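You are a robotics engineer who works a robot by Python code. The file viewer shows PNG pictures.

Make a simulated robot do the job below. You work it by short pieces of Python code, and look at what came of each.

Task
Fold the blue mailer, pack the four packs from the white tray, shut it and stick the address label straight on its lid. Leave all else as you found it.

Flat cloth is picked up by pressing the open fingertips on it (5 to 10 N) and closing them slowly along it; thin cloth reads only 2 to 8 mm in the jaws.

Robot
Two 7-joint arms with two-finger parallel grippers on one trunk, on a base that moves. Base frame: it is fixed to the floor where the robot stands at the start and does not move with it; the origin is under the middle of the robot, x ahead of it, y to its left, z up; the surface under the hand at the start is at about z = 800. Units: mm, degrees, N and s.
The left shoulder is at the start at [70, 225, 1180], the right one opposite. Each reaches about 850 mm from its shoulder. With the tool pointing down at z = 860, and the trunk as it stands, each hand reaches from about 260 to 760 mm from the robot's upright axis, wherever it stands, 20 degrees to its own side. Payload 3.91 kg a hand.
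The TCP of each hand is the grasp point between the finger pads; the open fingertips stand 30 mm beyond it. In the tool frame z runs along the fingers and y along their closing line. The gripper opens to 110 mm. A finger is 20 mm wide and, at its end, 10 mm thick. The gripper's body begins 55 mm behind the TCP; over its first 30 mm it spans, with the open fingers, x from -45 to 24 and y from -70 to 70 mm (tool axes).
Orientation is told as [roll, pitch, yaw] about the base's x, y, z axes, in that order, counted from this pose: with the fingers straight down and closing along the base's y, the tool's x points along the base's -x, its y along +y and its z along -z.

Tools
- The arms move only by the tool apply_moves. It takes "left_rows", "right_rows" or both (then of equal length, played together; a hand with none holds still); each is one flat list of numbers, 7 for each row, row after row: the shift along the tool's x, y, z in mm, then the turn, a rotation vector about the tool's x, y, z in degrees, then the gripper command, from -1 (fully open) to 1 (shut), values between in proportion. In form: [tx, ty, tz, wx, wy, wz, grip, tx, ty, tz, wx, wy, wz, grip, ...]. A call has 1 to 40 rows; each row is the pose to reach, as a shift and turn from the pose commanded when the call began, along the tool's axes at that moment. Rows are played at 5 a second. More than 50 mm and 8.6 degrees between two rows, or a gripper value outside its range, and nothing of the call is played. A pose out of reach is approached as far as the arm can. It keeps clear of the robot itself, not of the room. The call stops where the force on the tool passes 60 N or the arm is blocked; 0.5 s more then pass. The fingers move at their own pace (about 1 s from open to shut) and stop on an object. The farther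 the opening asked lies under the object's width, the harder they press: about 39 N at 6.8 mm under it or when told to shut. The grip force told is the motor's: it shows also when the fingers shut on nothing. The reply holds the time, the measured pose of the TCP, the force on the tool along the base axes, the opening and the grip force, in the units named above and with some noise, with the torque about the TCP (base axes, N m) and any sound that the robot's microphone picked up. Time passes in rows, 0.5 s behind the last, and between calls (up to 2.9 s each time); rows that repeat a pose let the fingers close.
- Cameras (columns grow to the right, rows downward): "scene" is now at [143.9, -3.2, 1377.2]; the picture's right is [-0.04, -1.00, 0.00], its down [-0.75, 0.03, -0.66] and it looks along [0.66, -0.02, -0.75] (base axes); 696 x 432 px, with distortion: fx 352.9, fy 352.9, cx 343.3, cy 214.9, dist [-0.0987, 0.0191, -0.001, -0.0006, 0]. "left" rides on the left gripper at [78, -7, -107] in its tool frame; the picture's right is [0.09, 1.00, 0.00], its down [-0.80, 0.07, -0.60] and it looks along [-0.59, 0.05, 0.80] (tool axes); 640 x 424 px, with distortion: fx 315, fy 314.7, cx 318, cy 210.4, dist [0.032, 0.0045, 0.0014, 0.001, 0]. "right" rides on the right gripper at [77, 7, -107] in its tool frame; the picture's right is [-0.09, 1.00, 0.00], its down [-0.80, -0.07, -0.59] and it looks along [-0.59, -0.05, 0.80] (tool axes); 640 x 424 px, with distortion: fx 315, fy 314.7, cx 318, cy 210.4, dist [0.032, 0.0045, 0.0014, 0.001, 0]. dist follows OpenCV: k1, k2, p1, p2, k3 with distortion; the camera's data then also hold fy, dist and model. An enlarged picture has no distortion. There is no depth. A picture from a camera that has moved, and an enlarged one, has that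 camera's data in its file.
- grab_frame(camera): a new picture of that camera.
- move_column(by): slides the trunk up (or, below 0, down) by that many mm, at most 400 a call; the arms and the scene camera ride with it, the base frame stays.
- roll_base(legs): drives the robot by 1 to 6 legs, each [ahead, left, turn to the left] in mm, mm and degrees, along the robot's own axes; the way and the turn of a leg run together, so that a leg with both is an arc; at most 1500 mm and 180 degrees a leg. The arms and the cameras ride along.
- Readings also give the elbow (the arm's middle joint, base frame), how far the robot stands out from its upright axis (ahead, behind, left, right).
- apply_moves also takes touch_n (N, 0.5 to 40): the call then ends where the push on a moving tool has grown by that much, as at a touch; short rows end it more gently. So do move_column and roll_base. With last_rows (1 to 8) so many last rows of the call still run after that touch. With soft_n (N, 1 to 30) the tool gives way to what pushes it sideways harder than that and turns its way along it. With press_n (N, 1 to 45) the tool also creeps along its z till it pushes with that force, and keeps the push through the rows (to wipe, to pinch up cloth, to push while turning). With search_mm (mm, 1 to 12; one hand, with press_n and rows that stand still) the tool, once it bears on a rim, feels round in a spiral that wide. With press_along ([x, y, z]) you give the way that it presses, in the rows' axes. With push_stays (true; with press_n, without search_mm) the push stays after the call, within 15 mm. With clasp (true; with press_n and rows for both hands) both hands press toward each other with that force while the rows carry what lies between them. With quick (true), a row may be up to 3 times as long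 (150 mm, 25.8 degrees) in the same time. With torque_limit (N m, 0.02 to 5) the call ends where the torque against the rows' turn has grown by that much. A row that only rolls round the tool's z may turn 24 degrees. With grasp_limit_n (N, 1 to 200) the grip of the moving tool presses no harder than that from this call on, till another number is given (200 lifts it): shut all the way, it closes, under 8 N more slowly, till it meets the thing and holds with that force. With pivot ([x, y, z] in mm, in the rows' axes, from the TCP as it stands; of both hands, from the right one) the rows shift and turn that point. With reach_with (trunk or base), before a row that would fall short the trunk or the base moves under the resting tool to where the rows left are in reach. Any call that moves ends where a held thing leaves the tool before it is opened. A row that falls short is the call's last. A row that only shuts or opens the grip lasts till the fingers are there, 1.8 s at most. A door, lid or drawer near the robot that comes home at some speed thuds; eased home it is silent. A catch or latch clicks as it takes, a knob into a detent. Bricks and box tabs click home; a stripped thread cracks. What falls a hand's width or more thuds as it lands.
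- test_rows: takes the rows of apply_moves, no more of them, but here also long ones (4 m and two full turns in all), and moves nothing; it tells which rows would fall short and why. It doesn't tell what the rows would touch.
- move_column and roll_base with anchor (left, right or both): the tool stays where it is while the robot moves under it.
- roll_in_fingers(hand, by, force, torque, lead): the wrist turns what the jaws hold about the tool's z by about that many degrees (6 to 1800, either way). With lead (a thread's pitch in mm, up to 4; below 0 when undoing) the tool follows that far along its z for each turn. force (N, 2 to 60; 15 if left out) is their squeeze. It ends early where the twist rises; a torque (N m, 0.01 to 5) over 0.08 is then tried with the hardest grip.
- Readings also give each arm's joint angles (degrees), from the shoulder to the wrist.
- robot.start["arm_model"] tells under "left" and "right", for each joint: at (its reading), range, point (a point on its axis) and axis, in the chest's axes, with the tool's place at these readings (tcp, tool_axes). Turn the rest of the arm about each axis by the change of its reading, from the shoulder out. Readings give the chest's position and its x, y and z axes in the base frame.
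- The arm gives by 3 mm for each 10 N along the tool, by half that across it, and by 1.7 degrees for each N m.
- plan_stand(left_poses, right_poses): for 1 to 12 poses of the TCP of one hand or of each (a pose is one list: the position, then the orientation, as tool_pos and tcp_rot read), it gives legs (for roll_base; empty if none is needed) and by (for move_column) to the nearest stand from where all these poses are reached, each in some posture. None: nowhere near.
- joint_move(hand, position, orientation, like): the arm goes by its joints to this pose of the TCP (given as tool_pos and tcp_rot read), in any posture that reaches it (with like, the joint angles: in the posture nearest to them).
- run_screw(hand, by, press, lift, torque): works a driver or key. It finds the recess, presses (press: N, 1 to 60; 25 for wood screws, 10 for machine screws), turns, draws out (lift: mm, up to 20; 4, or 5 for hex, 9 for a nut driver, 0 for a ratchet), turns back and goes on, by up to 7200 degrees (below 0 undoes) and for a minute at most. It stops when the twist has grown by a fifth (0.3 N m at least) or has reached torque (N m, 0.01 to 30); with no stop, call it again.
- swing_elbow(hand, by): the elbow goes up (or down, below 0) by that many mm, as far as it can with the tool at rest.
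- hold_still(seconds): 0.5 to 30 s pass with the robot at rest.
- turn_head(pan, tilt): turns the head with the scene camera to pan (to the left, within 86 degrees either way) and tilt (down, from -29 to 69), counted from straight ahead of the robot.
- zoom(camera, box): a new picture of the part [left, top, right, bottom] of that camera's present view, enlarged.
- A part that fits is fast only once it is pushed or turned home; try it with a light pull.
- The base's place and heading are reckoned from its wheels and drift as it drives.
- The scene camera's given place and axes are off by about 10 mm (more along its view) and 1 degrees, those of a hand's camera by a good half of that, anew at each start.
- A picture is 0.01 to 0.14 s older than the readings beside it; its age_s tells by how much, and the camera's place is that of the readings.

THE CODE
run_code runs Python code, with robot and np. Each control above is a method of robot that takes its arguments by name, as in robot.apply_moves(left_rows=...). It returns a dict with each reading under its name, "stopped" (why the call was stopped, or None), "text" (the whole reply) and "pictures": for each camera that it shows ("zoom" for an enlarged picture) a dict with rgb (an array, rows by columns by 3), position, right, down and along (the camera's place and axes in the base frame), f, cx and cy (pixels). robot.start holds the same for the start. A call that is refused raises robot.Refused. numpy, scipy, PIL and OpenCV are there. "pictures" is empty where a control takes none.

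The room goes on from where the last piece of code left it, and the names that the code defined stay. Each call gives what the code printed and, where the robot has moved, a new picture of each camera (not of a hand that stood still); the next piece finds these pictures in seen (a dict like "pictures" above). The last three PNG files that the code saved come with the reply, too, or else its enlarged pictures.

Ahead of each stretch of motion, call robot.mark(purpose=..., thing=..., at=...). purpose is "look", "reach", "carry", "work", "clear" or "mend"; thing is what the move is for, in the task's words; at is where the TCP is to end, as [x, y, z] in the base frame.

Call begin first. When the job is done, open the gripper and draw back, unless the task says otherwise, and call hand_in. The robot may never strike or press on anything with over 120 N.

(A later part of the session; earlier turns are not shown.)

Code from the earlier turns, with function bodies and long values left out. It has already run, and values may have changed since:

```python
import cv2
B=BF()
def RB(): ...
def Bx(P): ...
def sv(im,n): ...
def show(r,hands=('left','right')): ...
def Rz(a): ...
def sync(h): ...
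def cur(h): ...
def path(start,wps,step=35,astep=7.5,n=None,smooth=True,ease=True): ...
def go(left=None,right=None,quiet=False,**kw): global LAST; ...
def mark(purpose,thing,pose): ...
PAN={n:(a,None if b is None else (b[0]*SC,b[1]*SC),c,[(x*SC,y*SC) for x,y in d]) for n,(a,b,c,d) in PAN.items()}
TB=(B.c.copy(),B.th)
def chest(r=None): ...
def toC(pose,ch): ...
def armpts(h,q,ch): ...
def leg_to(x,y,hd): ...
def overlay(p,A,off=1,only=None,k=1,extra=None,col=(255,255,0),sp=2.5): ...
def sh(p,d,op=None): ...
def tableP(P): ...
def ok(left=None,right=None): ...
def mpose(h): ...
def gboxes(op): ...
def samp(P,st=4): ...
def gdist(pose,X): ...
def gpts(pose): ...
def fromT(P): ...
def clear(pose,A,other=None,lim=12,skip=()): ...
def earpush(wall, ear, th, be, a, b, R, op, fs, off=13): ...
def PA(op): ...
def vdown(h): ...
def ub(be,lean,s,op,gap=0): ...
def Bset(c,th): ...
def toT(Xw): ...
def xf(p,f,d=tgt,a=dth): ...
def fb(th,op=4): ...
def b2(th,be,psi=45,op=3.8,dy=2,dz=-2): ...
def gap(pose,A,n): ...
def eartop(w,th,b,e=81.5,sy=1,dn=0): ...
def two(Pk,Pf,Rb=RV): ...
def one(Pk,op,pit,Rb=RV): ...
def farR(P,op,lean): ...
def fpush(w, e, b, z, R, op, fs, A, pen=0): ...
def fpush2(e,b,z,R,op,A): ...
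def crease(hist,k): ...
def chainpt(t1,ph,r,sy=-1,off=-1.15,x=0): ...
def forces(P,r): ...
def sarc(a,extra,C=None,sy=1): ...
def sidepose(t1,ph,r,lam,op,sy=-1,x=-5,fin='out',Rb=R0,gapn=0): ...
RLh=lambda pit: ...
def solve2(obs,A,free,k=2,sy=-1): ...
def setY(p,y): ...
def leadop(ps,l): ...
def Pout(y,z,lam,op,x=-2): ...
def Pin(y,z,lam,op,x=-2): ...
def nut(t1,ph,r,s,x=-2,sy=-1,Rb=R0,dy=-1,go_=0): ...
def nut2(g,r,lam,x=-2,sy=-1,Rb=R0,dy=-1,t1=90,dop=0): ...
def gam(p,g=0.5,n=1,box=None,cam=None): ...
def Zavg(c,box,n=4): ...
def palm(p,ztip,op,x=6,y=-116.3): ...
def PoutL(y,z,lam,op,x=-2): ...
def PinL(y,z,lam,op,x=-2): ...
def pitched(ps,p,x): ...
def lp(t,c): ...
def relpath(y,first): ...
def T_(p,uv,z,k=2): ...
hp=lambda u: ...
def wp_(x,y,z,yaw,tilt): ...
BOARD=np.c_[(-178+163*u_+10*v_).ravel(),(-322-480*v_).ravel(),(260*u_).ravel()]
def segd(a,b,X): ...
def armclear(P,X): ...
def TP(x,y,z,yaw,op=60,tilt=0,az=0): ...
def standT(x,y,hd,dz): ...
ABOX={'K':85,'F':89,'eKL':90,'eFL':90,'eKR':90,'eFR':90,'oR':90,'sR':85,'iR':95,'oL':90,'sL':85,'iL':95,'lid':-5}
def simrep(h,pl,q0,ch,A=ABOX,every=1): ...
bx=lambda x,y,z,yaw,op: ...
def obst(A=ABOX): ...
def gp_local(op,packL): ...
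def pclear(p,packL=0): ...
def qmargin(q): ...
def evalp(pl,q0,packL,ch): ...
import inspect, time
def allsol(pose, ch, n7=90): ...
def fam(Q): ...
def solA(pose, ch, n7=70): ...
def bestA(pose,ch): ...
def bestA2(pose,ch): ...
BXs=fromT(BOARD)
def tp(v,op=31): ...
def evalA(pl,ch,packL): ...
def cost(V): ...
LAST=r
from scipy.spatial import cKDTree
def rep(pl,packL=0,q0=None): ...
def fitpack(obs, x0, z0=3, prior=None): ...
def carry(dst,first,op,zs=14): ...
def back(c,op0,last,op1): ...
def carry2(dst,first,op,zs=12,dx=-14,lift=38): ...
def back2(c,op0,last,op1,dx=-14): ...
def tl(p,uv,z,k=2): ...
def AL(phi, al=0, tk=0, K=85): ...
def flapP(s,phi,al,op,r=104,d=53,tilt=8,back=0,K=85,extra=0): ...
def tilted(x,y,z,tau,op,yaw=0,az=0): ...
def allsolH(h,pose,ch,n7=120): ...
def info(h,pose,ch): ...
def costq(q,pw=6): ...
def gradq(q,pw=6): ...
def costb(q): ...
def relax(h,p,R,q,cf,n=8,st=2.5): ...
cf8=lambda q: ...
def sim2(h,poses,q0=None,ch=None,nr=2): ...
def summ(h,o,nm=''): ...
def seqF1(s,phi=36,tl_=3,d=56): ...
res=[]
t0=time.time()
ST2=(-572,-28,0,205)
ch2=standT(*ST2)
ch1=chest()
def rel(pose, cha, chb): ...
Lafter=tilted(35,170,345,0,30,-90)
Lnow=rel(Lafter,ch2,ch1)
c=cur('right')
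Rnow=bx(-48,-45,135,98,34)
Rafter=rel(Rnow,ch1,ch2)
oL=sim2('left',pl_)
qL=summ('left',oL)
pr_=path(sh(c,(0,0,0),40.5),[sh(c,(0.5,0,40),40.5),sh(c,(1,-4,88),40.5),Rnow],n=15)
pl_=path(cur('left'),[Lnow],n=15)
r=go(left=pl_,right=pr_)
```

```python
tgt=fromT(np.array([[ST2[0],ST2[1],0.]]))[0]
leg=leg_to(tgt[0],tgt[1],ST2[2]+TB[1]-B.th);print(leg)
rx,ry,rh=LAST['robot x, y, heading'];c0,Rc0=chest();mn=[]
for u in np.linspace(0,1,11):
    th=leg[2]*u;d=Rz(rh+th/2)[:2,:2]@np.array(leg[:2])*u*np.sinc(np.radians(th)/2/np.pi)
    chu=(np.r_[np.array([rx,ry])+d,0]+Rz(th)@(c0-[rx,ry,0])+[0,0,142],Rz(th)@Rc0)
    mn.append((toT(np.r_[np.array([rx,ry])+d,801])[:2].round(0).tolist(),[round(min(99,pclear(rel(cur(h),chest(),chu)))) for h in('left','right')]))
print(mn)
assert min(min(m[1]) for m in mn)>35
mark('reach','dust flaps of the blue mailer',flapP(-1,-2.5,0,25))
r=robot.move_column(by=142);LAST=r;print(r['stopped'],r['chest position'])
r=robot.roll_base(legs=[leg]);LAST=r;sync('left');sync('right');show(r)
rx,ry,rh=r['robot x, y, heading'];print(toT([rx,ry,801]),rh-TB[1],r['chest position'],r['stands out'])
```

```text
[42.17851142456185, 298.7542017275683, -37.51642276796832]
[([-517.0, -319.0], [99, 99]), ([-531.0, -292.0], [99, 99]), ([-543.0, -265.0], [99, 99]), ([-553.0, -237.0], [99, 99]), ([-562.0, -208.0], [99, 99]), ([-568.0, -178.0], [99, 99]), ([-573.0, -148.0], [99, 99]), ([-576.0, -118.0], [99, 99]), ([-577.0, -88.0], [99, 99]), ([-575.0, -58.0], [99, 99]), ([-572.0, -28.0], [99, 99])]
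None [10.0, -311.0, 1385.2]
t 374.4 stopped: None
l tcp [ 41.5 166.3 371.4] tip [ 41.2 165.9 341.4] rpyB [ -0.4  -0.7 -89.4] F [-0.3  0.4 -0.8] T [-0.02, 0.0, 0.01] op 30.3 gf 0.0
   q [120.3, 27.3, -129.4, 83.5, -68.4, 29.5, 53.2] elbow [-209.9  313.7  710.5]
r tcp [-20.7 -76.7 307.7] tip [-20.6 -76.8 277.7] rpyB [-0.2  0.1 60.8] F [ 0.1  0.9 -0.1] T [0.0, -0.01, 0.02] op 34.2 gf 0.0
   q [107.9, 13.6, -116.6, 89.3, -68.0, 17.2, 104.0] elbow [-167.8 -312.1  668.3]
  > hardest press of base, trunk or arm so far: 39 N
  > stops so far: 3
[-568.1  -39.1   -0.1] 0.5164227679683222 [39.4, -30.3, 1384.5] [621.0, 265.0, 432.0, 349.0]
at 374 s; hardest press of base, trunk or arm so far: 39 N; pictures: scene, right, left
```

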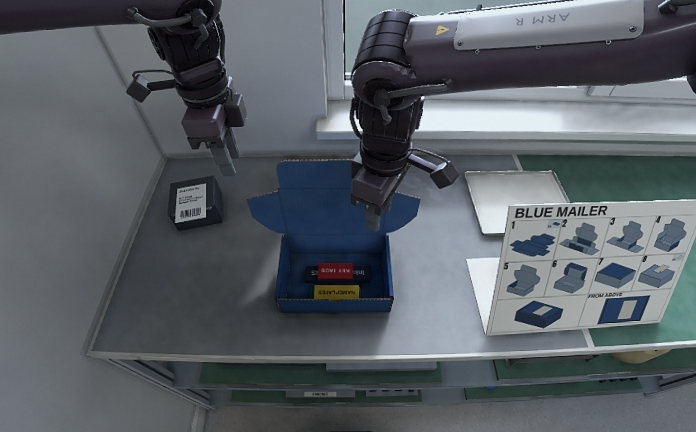

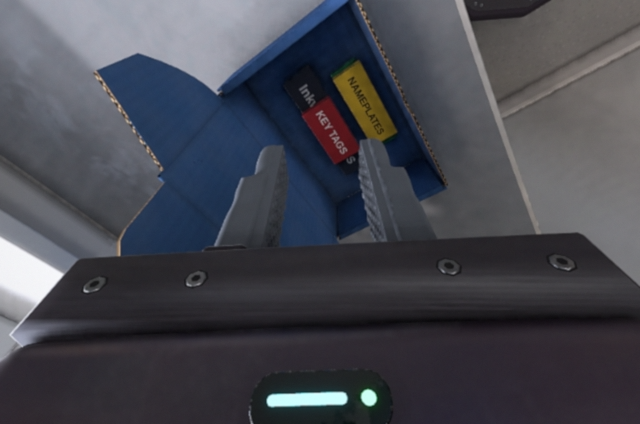

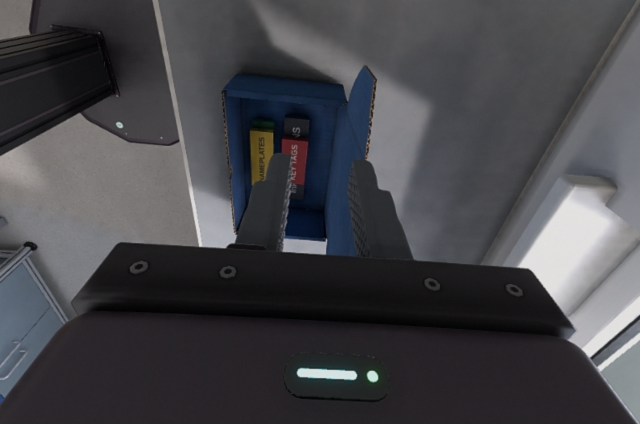

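```python
ONLY=['F','K','lid','tuck','dL','dR','sL','sR']
Zs=Zavg('scene',[200,140,480,330],4);Zr=Zavg('right',[60,0,470,265],4);Zl=Zavg('left',[160,40,480,255],4)
sv(overlay(gam(Zs,.7),ABOX,k=2,only=ONLY,sp=6),'o1.png');sv(overlay(gam(Zr,.7),ABOX,k=2,only=ONLY,sp=5),'o2.png');sv(overlay(gam(Zl,.7),ABOX,k=2,only=ONLY,sp=5),'o3.png')
```

```text
at 374 s; hardest press of base, trunk or arm so far: 39 N; pictures: o1.png, o2.png, o3.png
```

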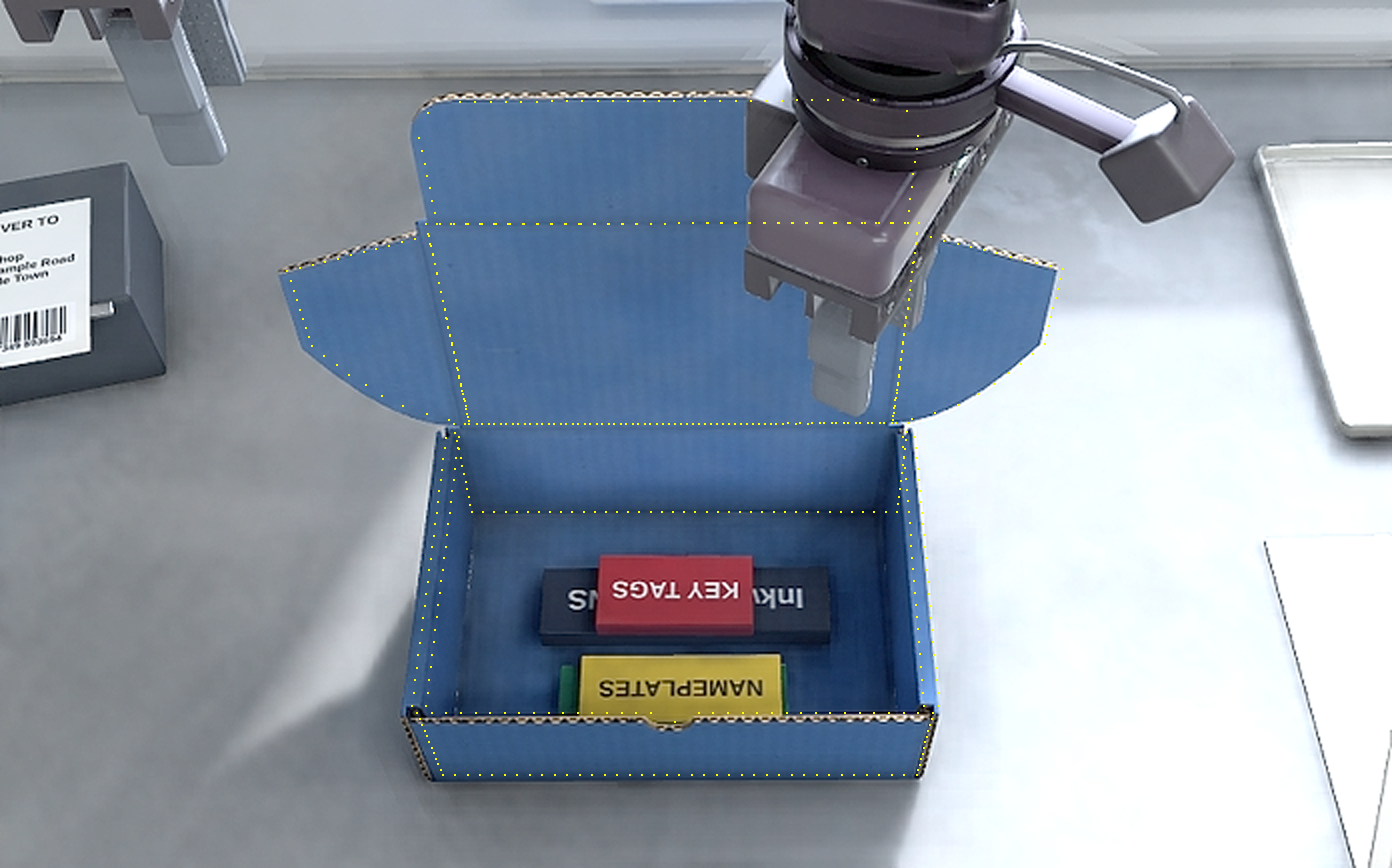

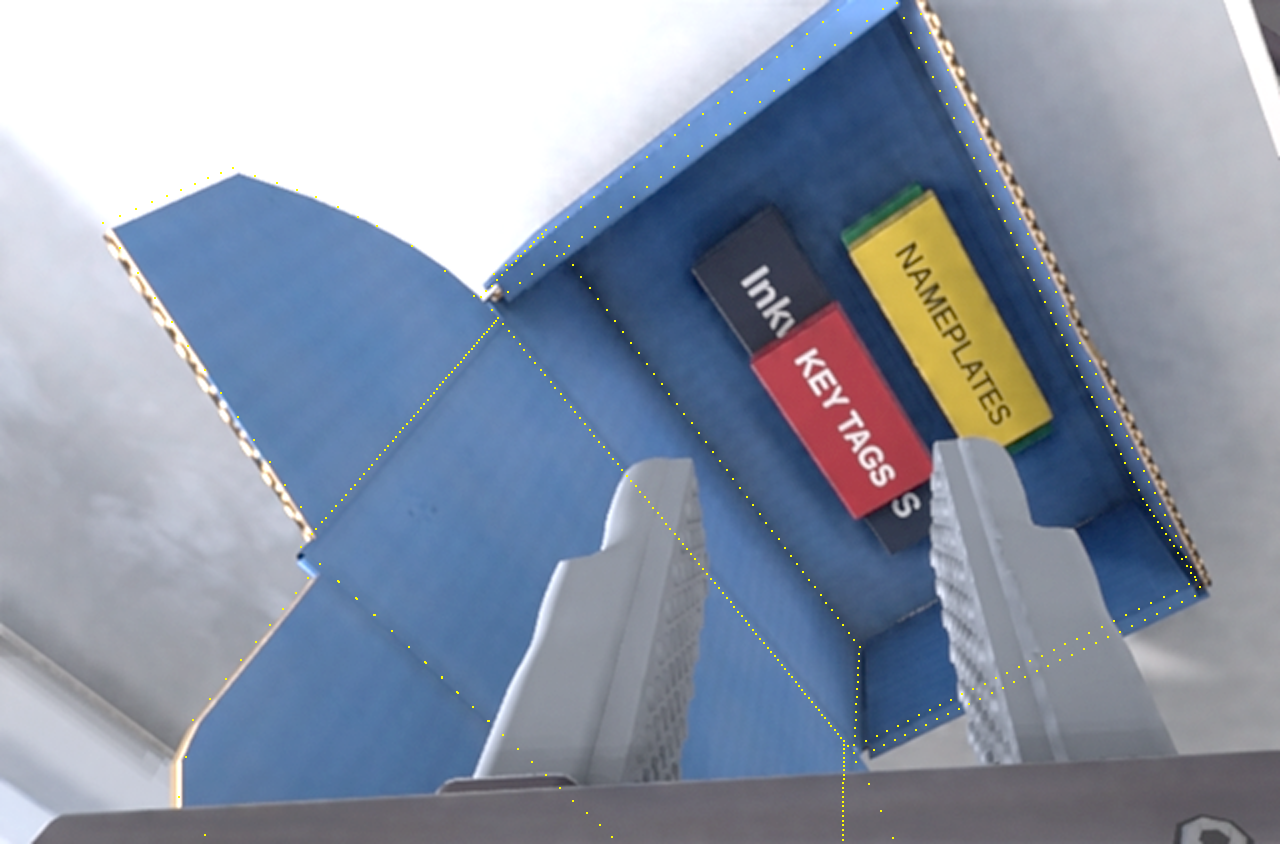

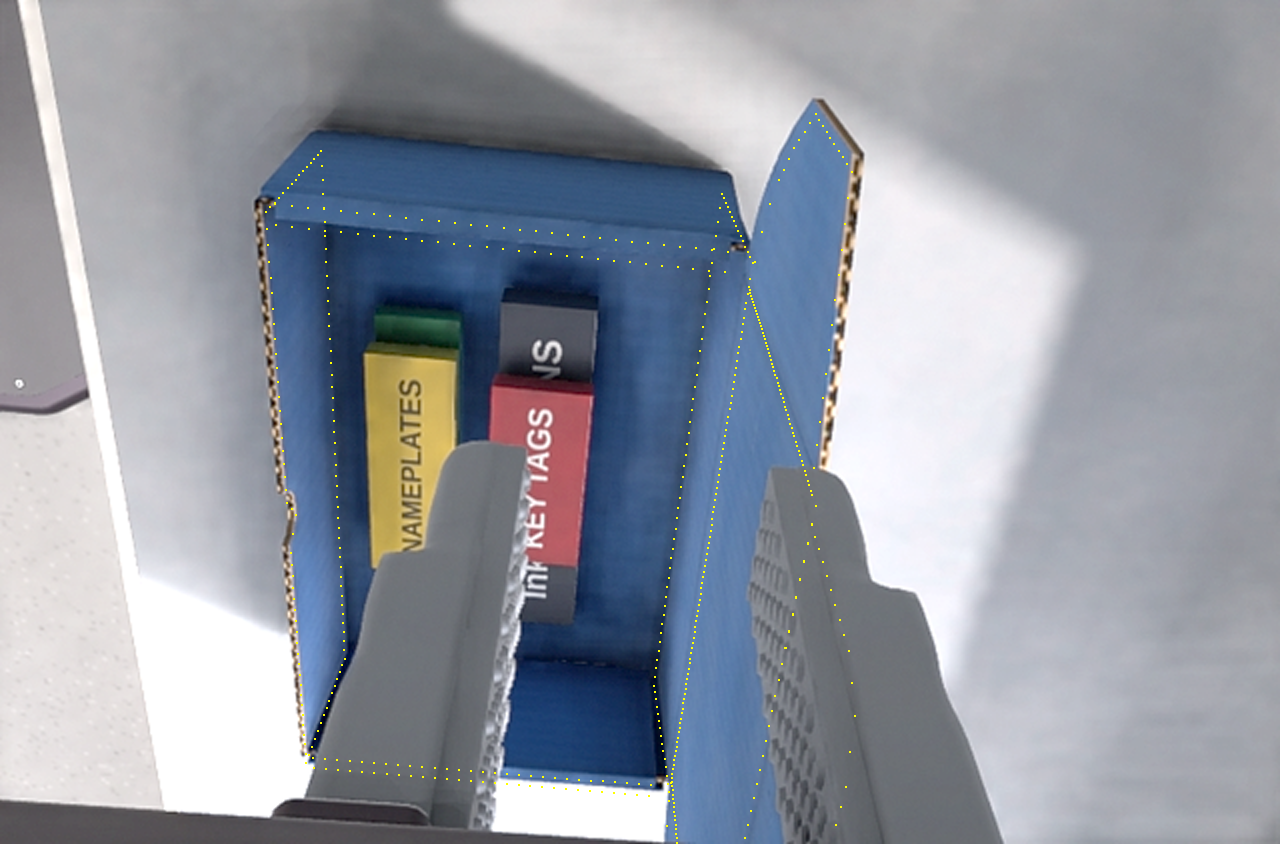

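```python
Fp=np.array(PAN['F'][3]);print(Fp.round(1).tolist());fx=Fp[:,0].min();fy=Fp[:,1].max();fb=Fp[:,0].max()
oS=(Zs,[('dL',(271.4,177.6),(278,270)),('dR',(271.4,-177.6),(1057,266)),('dL',(217.3,177.6),(301,349)),('dR',(217.3,-177.6),(1043,344)),('lid',(302.2,109.2),(415,221)),('F',(fx,fy),(412,719)),('F',(fx,-fy),(929,718))])
oR=(Zr,[('dR',(271.4,-177.6),(108,232)),('dR',(217.3,-177.6),(238,174)),('lid',(302.2,-109.2),(300,556)),('F',(fx,fy),(1208,585))])
oL=(Zl,[('dL',(271.4,177.6),(858,154)),('dL',(217.3,177.6),(817,100)),('F',(fx,fy),(259,205)),('F',(fx,-fy),(305,755))])
for o in([oS],[oR],[oL],[oR,oL],[oS,oR,oL]): s_=solve2(o,ABOX,['dx','dy','dth','lid'])
s_=solve2([oS,oR,oL],ABOX,['dx','dy','dth','lid','K','dL','dR','F'])
```

```text
[[-76.7, -117.4], [-154.3, -117.4], [-154.3, -10.9], [-143.9, 0.0], [-154.3, 10.9], [-154.3, 117.4], [-76.7, 117.4]]
{'dx': -2.6, 'dy': 2.4, 'dth': 0.3, 'lid': 1.5} res [ 2.  1. -2.  0.  4. -2. -5. -1.  4.  2. -1.  1. -1.  0.]
{'dx': -2.2, 'dy': 1.9, 'dth': -0.1, 'lid': 1.3} res [-2.  1.  0. -1.  1. -0.  0.  1.]
{'dx': 0.0, 'dy': 2.8, 'dth': 0.4, 'lid': 2.0} res [-1.  1.  1. -1. -1. -1. -0.  3.]
{'dx': -1.1, 'dy': 2.2, 'dth': 0.1, 'lid': 1.9} res [ 0.  4. -0.  3.  4.  1. -1.  2. -1.  6.  1.  4. -2. -1. -4.  3.]
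{'dx': -1.4, 'dy': 2.3, 'dth': 0.1, 'lid': 1.8} res [ 4. -1. -1. -0.  5. -4. -5. -2.  5.  1. -1. -2. -1. -2.  1.  4.  1.  3.  4.  1. -0.  2. -2.  6. -1.  4. -3. -1. -5.  3.]
{'dx': 13.9, 'dy': 2.1, 'dth': 0.3, 'lid': -10.5, 'K': 96.8, 'dL': -0.3, 'dR': 1.0, 'F': 77.9} res [ 4. -1. -1.  1.  5. -3. -5. -0.  5.  1.  1. -0. -1. -2.  2.  3.  3.  2.  2.  3. -2. -1. -1.  5. -2.  3. -1. -1. -2.  1.]
at 374 s; hardest press of base, trunk or arm so far: 39 N; pictures: none, as the robot has not moved
```

```python
def shiftB(dx,dy,dth,table=False):
    global TB,BXs
    d=RB()@np.array([dx,dy,0.]);c0=B.c.copy()
    if table: TB=(c0+d+Rz(dth)@(TB[0]-c0),TB[1]+dth)
    B.c=B.c+d;B.th=B.th+dth;BXs=fromT(BOARD)
shiftB(-1.2,2.3,.15,True);ABOX['lid']=1.8;KD=cKDTree(obst(ABOX))
PH0=ABOX['lid']-5
def FP(s,phi,al,op,**k): return flapP(s,phi,al,op,**{'d':55,'tilt':3,**k})
apL=path(cur('left'),[FP(1,PH0,0,24,back=75),FP(1,PH0,0,24,back=32)],n=9)
apR=path(cur('right'),[sh(FP(-1,PH0,0,24,back=85),(-22,0,0)),FP(-1,PH0,0,24,back=32)],n=9)
print(len(apL),len(apR),[clear(p,ABOX,lim=25) for p in apL+apR])
tw={s:[FP(s,PH0,al,0) for al in np.linspace(0,92,13)] for s in(1,-1)}
ld={s:[FP(s,ph,92,0) for ph in np.linspace(PH0,38,8)] for s in(1,-1)}
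print([clear(p,AL(PH0,al),lim=14,skip=('dR',)) for p,al in zip(tw[-1],np.linspace(0,92,13))][::3])
print([clear(p,AL(ph,92),other=q_,lim=14,skip=('dR',)) for p,q_,ph in zip(ld[-1],ld[1],np.linspace(PH0,38,8))])
for h,s,ap in(('left',1,apL),('right',-1,apR)): summ(h,sim2(h,ap+tw[s]+ld[s]))
ok(left=apL+tw[1]+ld[1],right=apR+tw[-1]+ld[-1])
```

```text
9 9 ['', '', '', '', '', '', '', 'dL/f-:24', 'dL/f+:15', '', '', '', '', '', '', '', '', 'dR/f-:15']
['', '', '', '', 'tuck/bump:12']
['tuck/bump:12', 'tuck/bump:12', 'tuck/bump:12', 'tuck/bump:12', 'tuck/bump:12', 'tuck/bump:12', 'tuck/bump:12', 'tuck/bump:12']
    l  err 0.2 mg 15 qend [67, 46, -112, 110, -17, -58, 122] elb y 263.0 395.0 z 489.0 board 389
    r  err 0.3 mg 15 qend [69, 31, -112, 104, -34, -61, 142] elb y -399.0 -284.0 z 482.0 board 133
at 374 s; hardest press of base, trunk or arm so far: 39 N; pictures: scene
```

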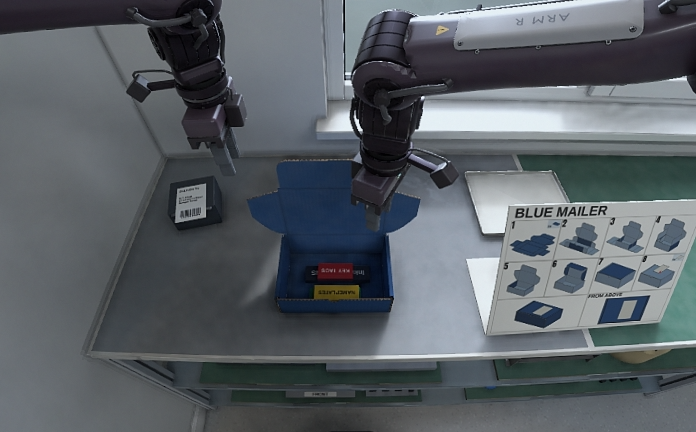

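```python
apL=path(cur('left'),[FP(1,PH0,0,24,back=75),FP(1,PH0,0,24,back=30),FP(1,PH0,0,24)],n=11)
apR=path(cur('right'),[sh(FP(-1,PH0,0,24,back=85),(-20,0,0)),FP(-1,PH0,0,24,back=35),FP(-1,PH0,0,24)],n=11)
print([clear(p,ABOX,lim=12) for p in apL+apR])
mark('reach','dust flaps of the blue mailer',apR[-1])
r=go(left=apL,right=apR)
Zr=Zavg('right',[170,0,470,200],4);Zl=Zavg('left',[170,0,470,200],4)
sv(overlay(gam(Zr,.7),ABOX,k=2,only=ONLY,sp=3,off=0),'o2.png');sv(overlay(gam(Zl,.7),ABOX,k=2,only=ONLY,sp=3,off=0),'o3.png')
print(FP(1,PH0,0,24)[0],FP(-1,PH0,0,24)[0])
```

```text
['', '', '', '', '', '', '', '', 'dL/f+:12', 'dL/f+:11', 'dL/f+:11', '', '', '', '', '', '', '', '', '', 'dR/f+:10', 'dR/f-:11']
t 377.7 stopped: None
l tcp [ 88.5 168.  211.7] tip [ 86.9 166.5 181.8] rpyB [ -3.   -2.8 -89.6] F [ 0.1  0.  -0.9] T [0.02, 0.02, 0.01] op 24.1 gf 0.1
   q [93.5, 18.5, -126.5, 55.3, -61.7, 26.0, 41.7] elbow [-161.1  266.9  592.6]
r tcp [  88.5 -166.3  211. ] tip [  86.9 -164.8  181.1] rpyB [ 3.1 -2.9 90.1] F [-0.3  0.6 -0.1] T [0.01, 0.01, 0.03] op 24.3 gf 0.0
   q [92.1, 9.2, -125.2, 51.1, -62.5, 26.7, 46.6] elbow [-155.  -289.6  586.1]
  > left joints allow a turn about the tool's z of: [220.0, -150.0]
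  > right joints allow a turn about the tool's z of: [150.0, -230.0]
  > hardest press of base, trunk or arm so far: 39 N
  > stops so far: 3
[ 90.1 165.8 211.8] [  90.1 -165.8  211.8]
at 378 s; hardest press of base, trunk or arm so far: 39 N; pictures: scene, right, left, o2.png, o3.png
```

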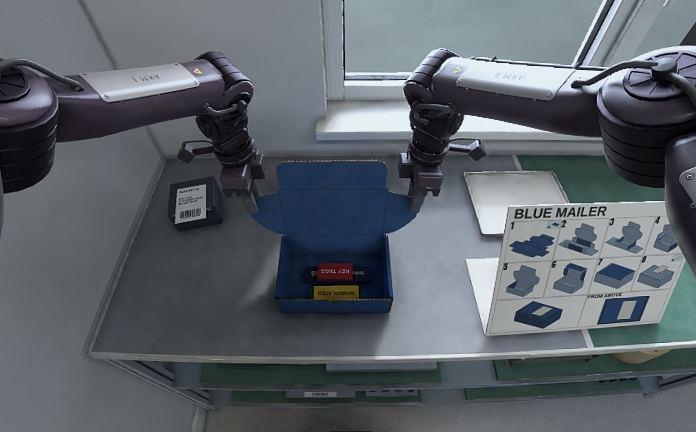

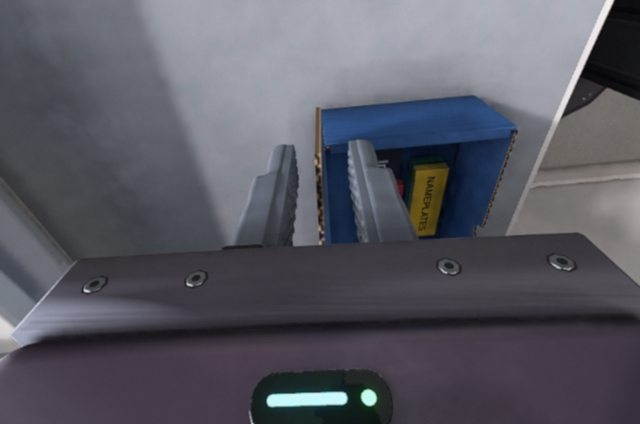

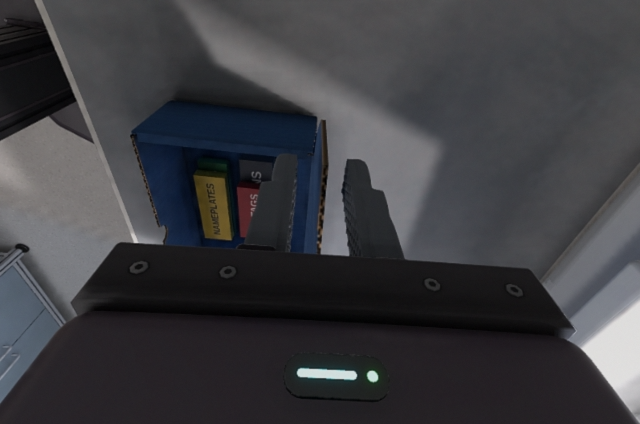

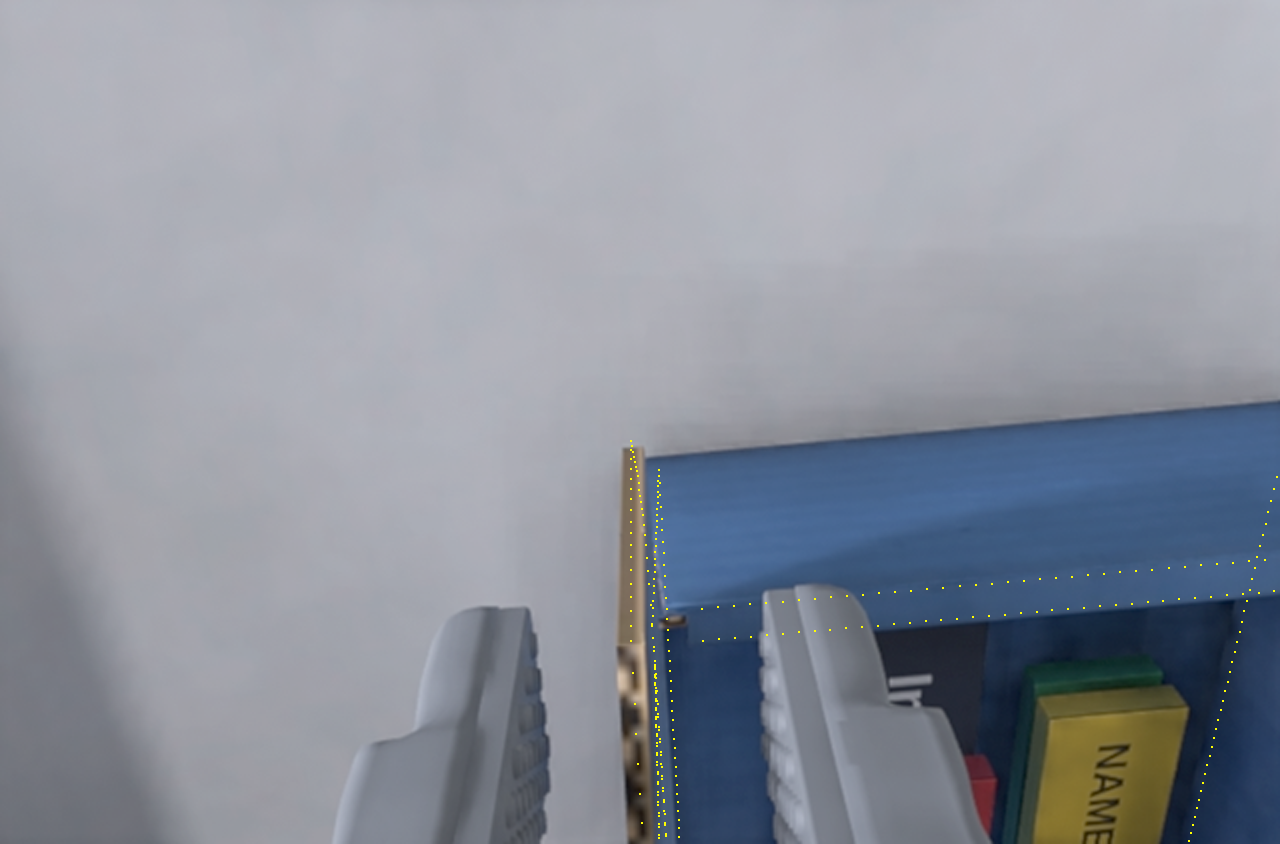

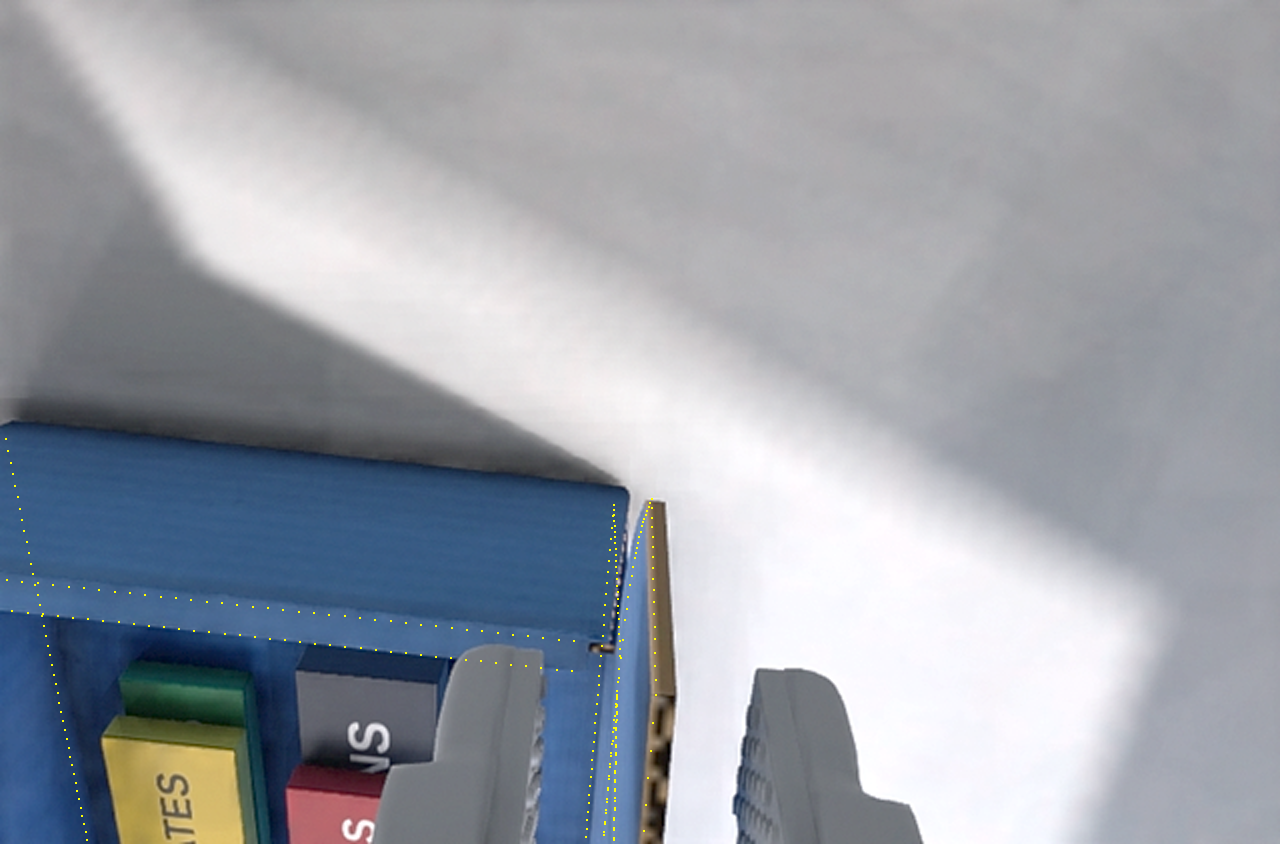

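```python
sync('left');sync('right')
off={1:np.array([.8,.5,0]),-1:np.array([0,.5,0])}
def FQ(s,phi,al,op,**k): return sh(FP(s,phi,al,op,**k),off[s])
mark('work','dust flaps of the blue mailer',FQ(-1,PH0,92,0))
r=go(left=[FQ(1,PH0,0,.6)]*2,right=[FQ(-1,PH0,0,.6)]*2)
u=np.arange(1,16)/15;u=.65*u+.35*(.5-.5*np.cos(np.pi*u))
if max(np.linalg.norm(r[h+'_force']) for h in('left','right'))<8:
    r=go(left=[FQ(1,PH0,92*t,.6) for t in u],right=[FQ(-1,PH0,92*t,.6) for t in u])
    Zs=Zavg('scene',[200,140,480,330],3);sv(overlay(gam(Zs,.7),AL(PH0,92),k=2,only=ONLY,sp=6),'o1.png')
```

```text
t 378.7 stopped: None
l tcp [ 91.7 164.  212.7] tip [ 89.8 162.7 182.8] rpyB [ -3.5  -2.6 -90.3] F [-0.4 -0.1  0. ] T [0.05, -0.03, -0.04] op 1.8 gf 38.9
   q [93.2, 16.8, -127.2, 52.8, -62.2, 27.7, 40.5] elbow [-158.9  261.2  588.5]
r tcp [  89.7 -165.1  212.8] tip [  88.  -163.5  182.9] rpyB [ 3.4 -3.  89.6] F [ 1.5 -0.3 -0.3] T [0.01, 0.09, -0.02] op 1.7 gf 39.3
   q [91.9, 8.5, -125.3, 49.9, -62.9, 27.4, 46.6] elbow [-153.9 -289.5  585.5]
  > left joints allow a turn about the tool's z of: [220.0, -150.0]
  > right joints allow a turn about the tool's z of: [150.0, -230.0]
  > hardest press of base, trunk or arm so far: 39 N
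  > stops so far: 3
t 382.2 stopped: None
l tcp [ 33.5 107.2 214.8] tip [ 33.3 107.2 184.8] rpyB [0.1 0.5 2.3] F [ 0.6  3.9 -0.2] T [-0.01, -0.0, 0.11] op 1.8 gf 39.4
   q [87.5, 24.1, -106.6, 72.4, -72.7, 3.1, 141.6] elbow [-168.   291.6  568.5]
r tcp [  31.8 -107.   216.9] tip [  31.6 -107.   186.9] rpyB [-0.1  0.3 -2.6] F [-0.1 -4.  -0.2] T [-0.06, -0.08, -0.12] op 1.7 gf 39.1
   q [86.1, 12.8, -105.2, 65.7, -74.0, 3.0, 146.2] elbow [-159.3 -311.   564. ]
  > left joints allow a turn about the tool's z of: [330.0, -30.0]
  > right joints allow a turn about the tool's z of: [30.0, -340.0]
  > hardest press of base, trunk or arm so far: 39 N
  > stops so far: 3
at 382 s; hardest press of base, trunk or arm so far: 39 N; pictures: scene, right, left, o1.png
```

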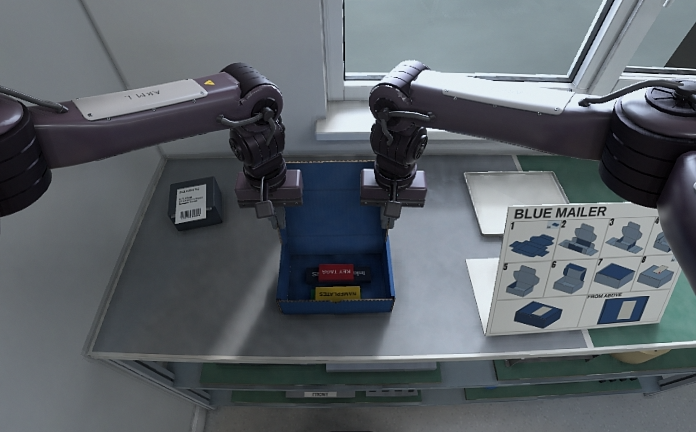

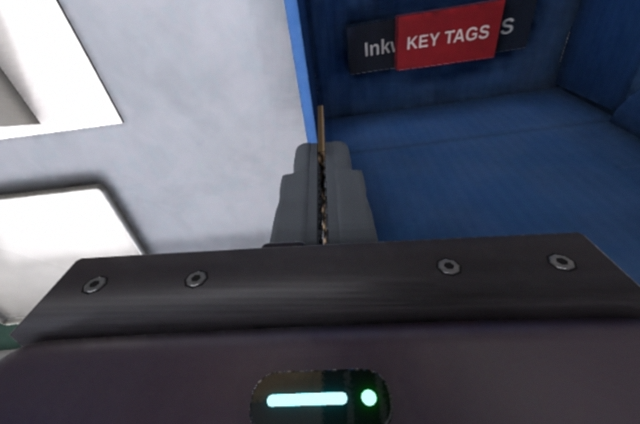

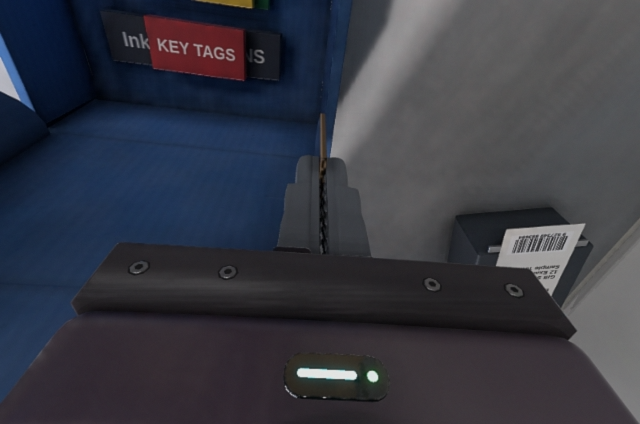

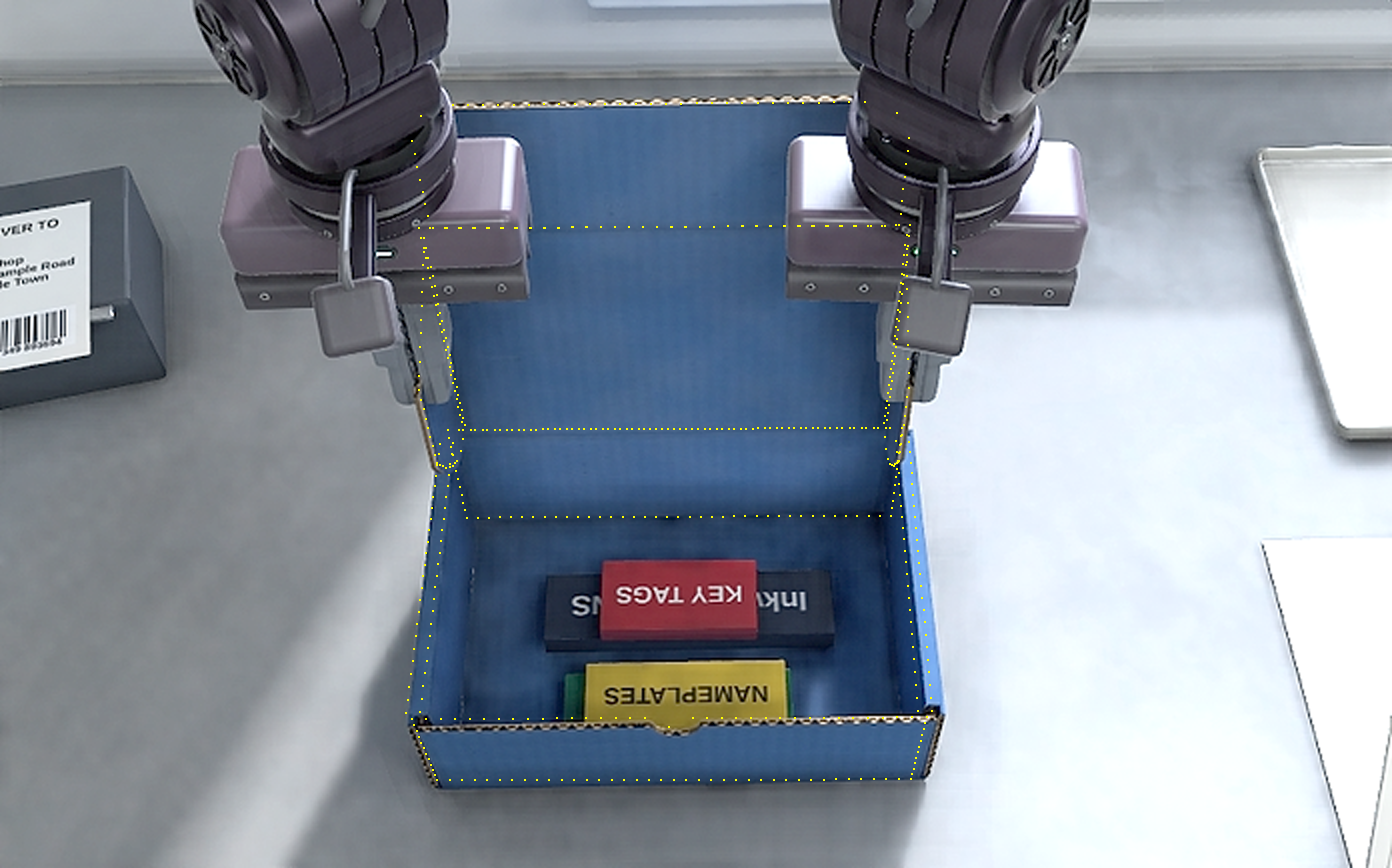

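```python
u=np.arange(1,10)/9
pl_=[FQ(1,PH0+(40-PH0)*t,92,.6) for t in u];pr_=[FQ(-1,PH0+(40-PH0)*t,92,.6) for t in u];ok(left=pl_,right=pr_)
mark('work','lid of the blue mailer',pr_[-1])
r=go(left=pl_,right=pr_,touch_n=10)
Zs=Zavg('scene',[200,140,480,330],3);sv(overlay(gam(Zs,.7),AL(40,92),k=2,only=ONLY,sp=6),'o1.png')
```

```text
t 387.0 stopped: None
l tcp [-46.4 106.4 147.5] tip [-25.9 106.5 125.6] rpyB [ -1.7 -43.1   2.8] F [3.1 3.9 4.1] T [0.04, -0.03, 0.21] op 1.8 gf 38.9
   q [78.6, 40.7, -127.7, 110.7, -15.2, -58.9, 133.2] elbow [-220.2  370.2  523.2]
r tcp [ -47. -106.  145.] tip [ -26.5 -106.   123.1] rpyB [  2.3 -43.   -3.4] F [-1.4 -3.7 -0.9] T [0.12, -0.16, -0.06] op 1.7 gf 38.9
   q [73.3, 28.2, -118.6, 104.6, -31.8, -62.7, 147.1] elbow [-192.8 -387.6  494.4]
  > left joints allow a turn about the tool's z of: [330.0, -180.0]
  > right joints allow a turn about the tool's z of: [180.0, -360.0]
  > hardest press of base, trunk or arm so far: 39 N
  > stops so far: 3
at 387 s; hardest press of base, trunk or arm so far: 39 N; pictures: scene, right, left, o1.png
```

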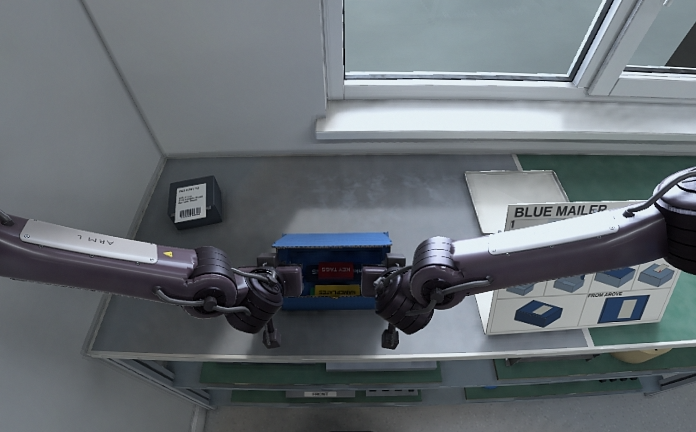

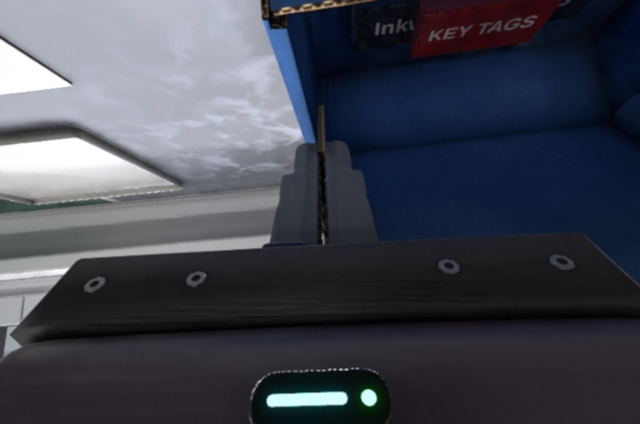

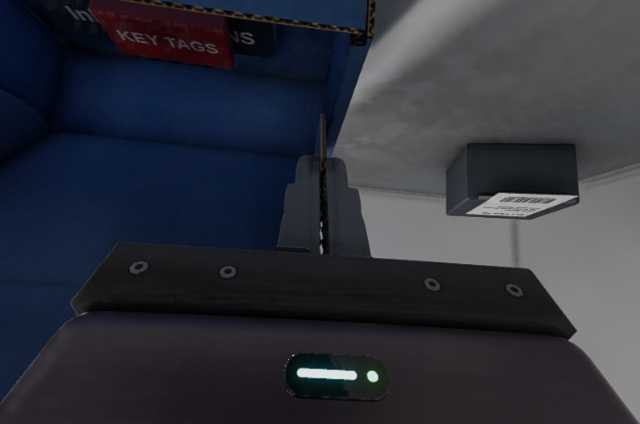

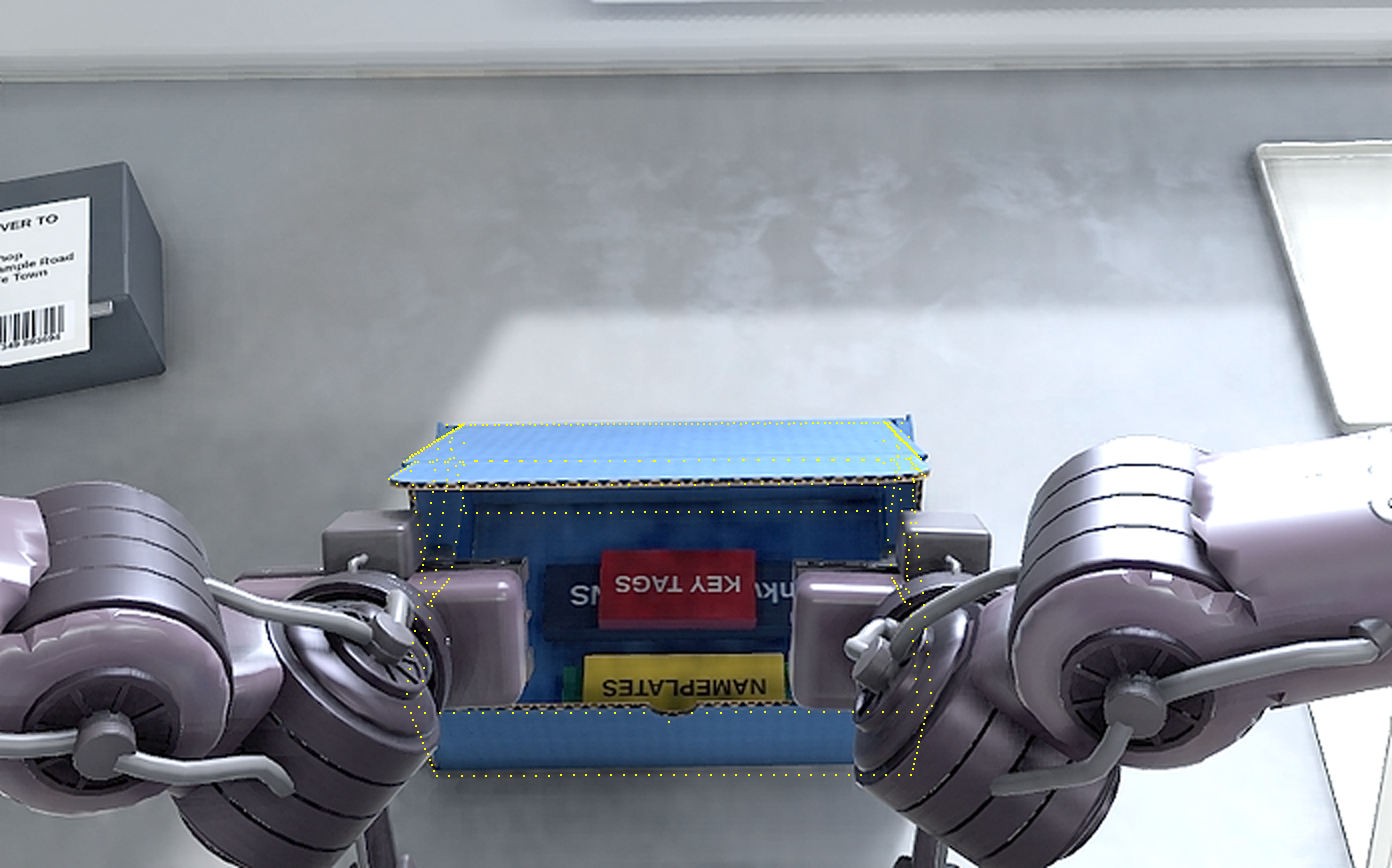

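```python
Zr=Zavg('right',[220,0,460,160],5);Zl=Zavg('left',[200,10,440,170],5)
A=AL(40,92,K=88)
sv(cv2.resize(gam(Zr,.6)['rgb'],None,fx=2,fy=2,interpolation=cv2.INTER_CUBIC),'o2.png');sv(cv2.resize(gam(Zl,.6)['rgb'],None,fx=2,fy=2,interpolation=cv2.INTER_CUBIC),'o3.png')
```

```text
at 387 s; hardest press of base, trunk or arm so far: 39 N; pictures: o2.png, o3.png
```

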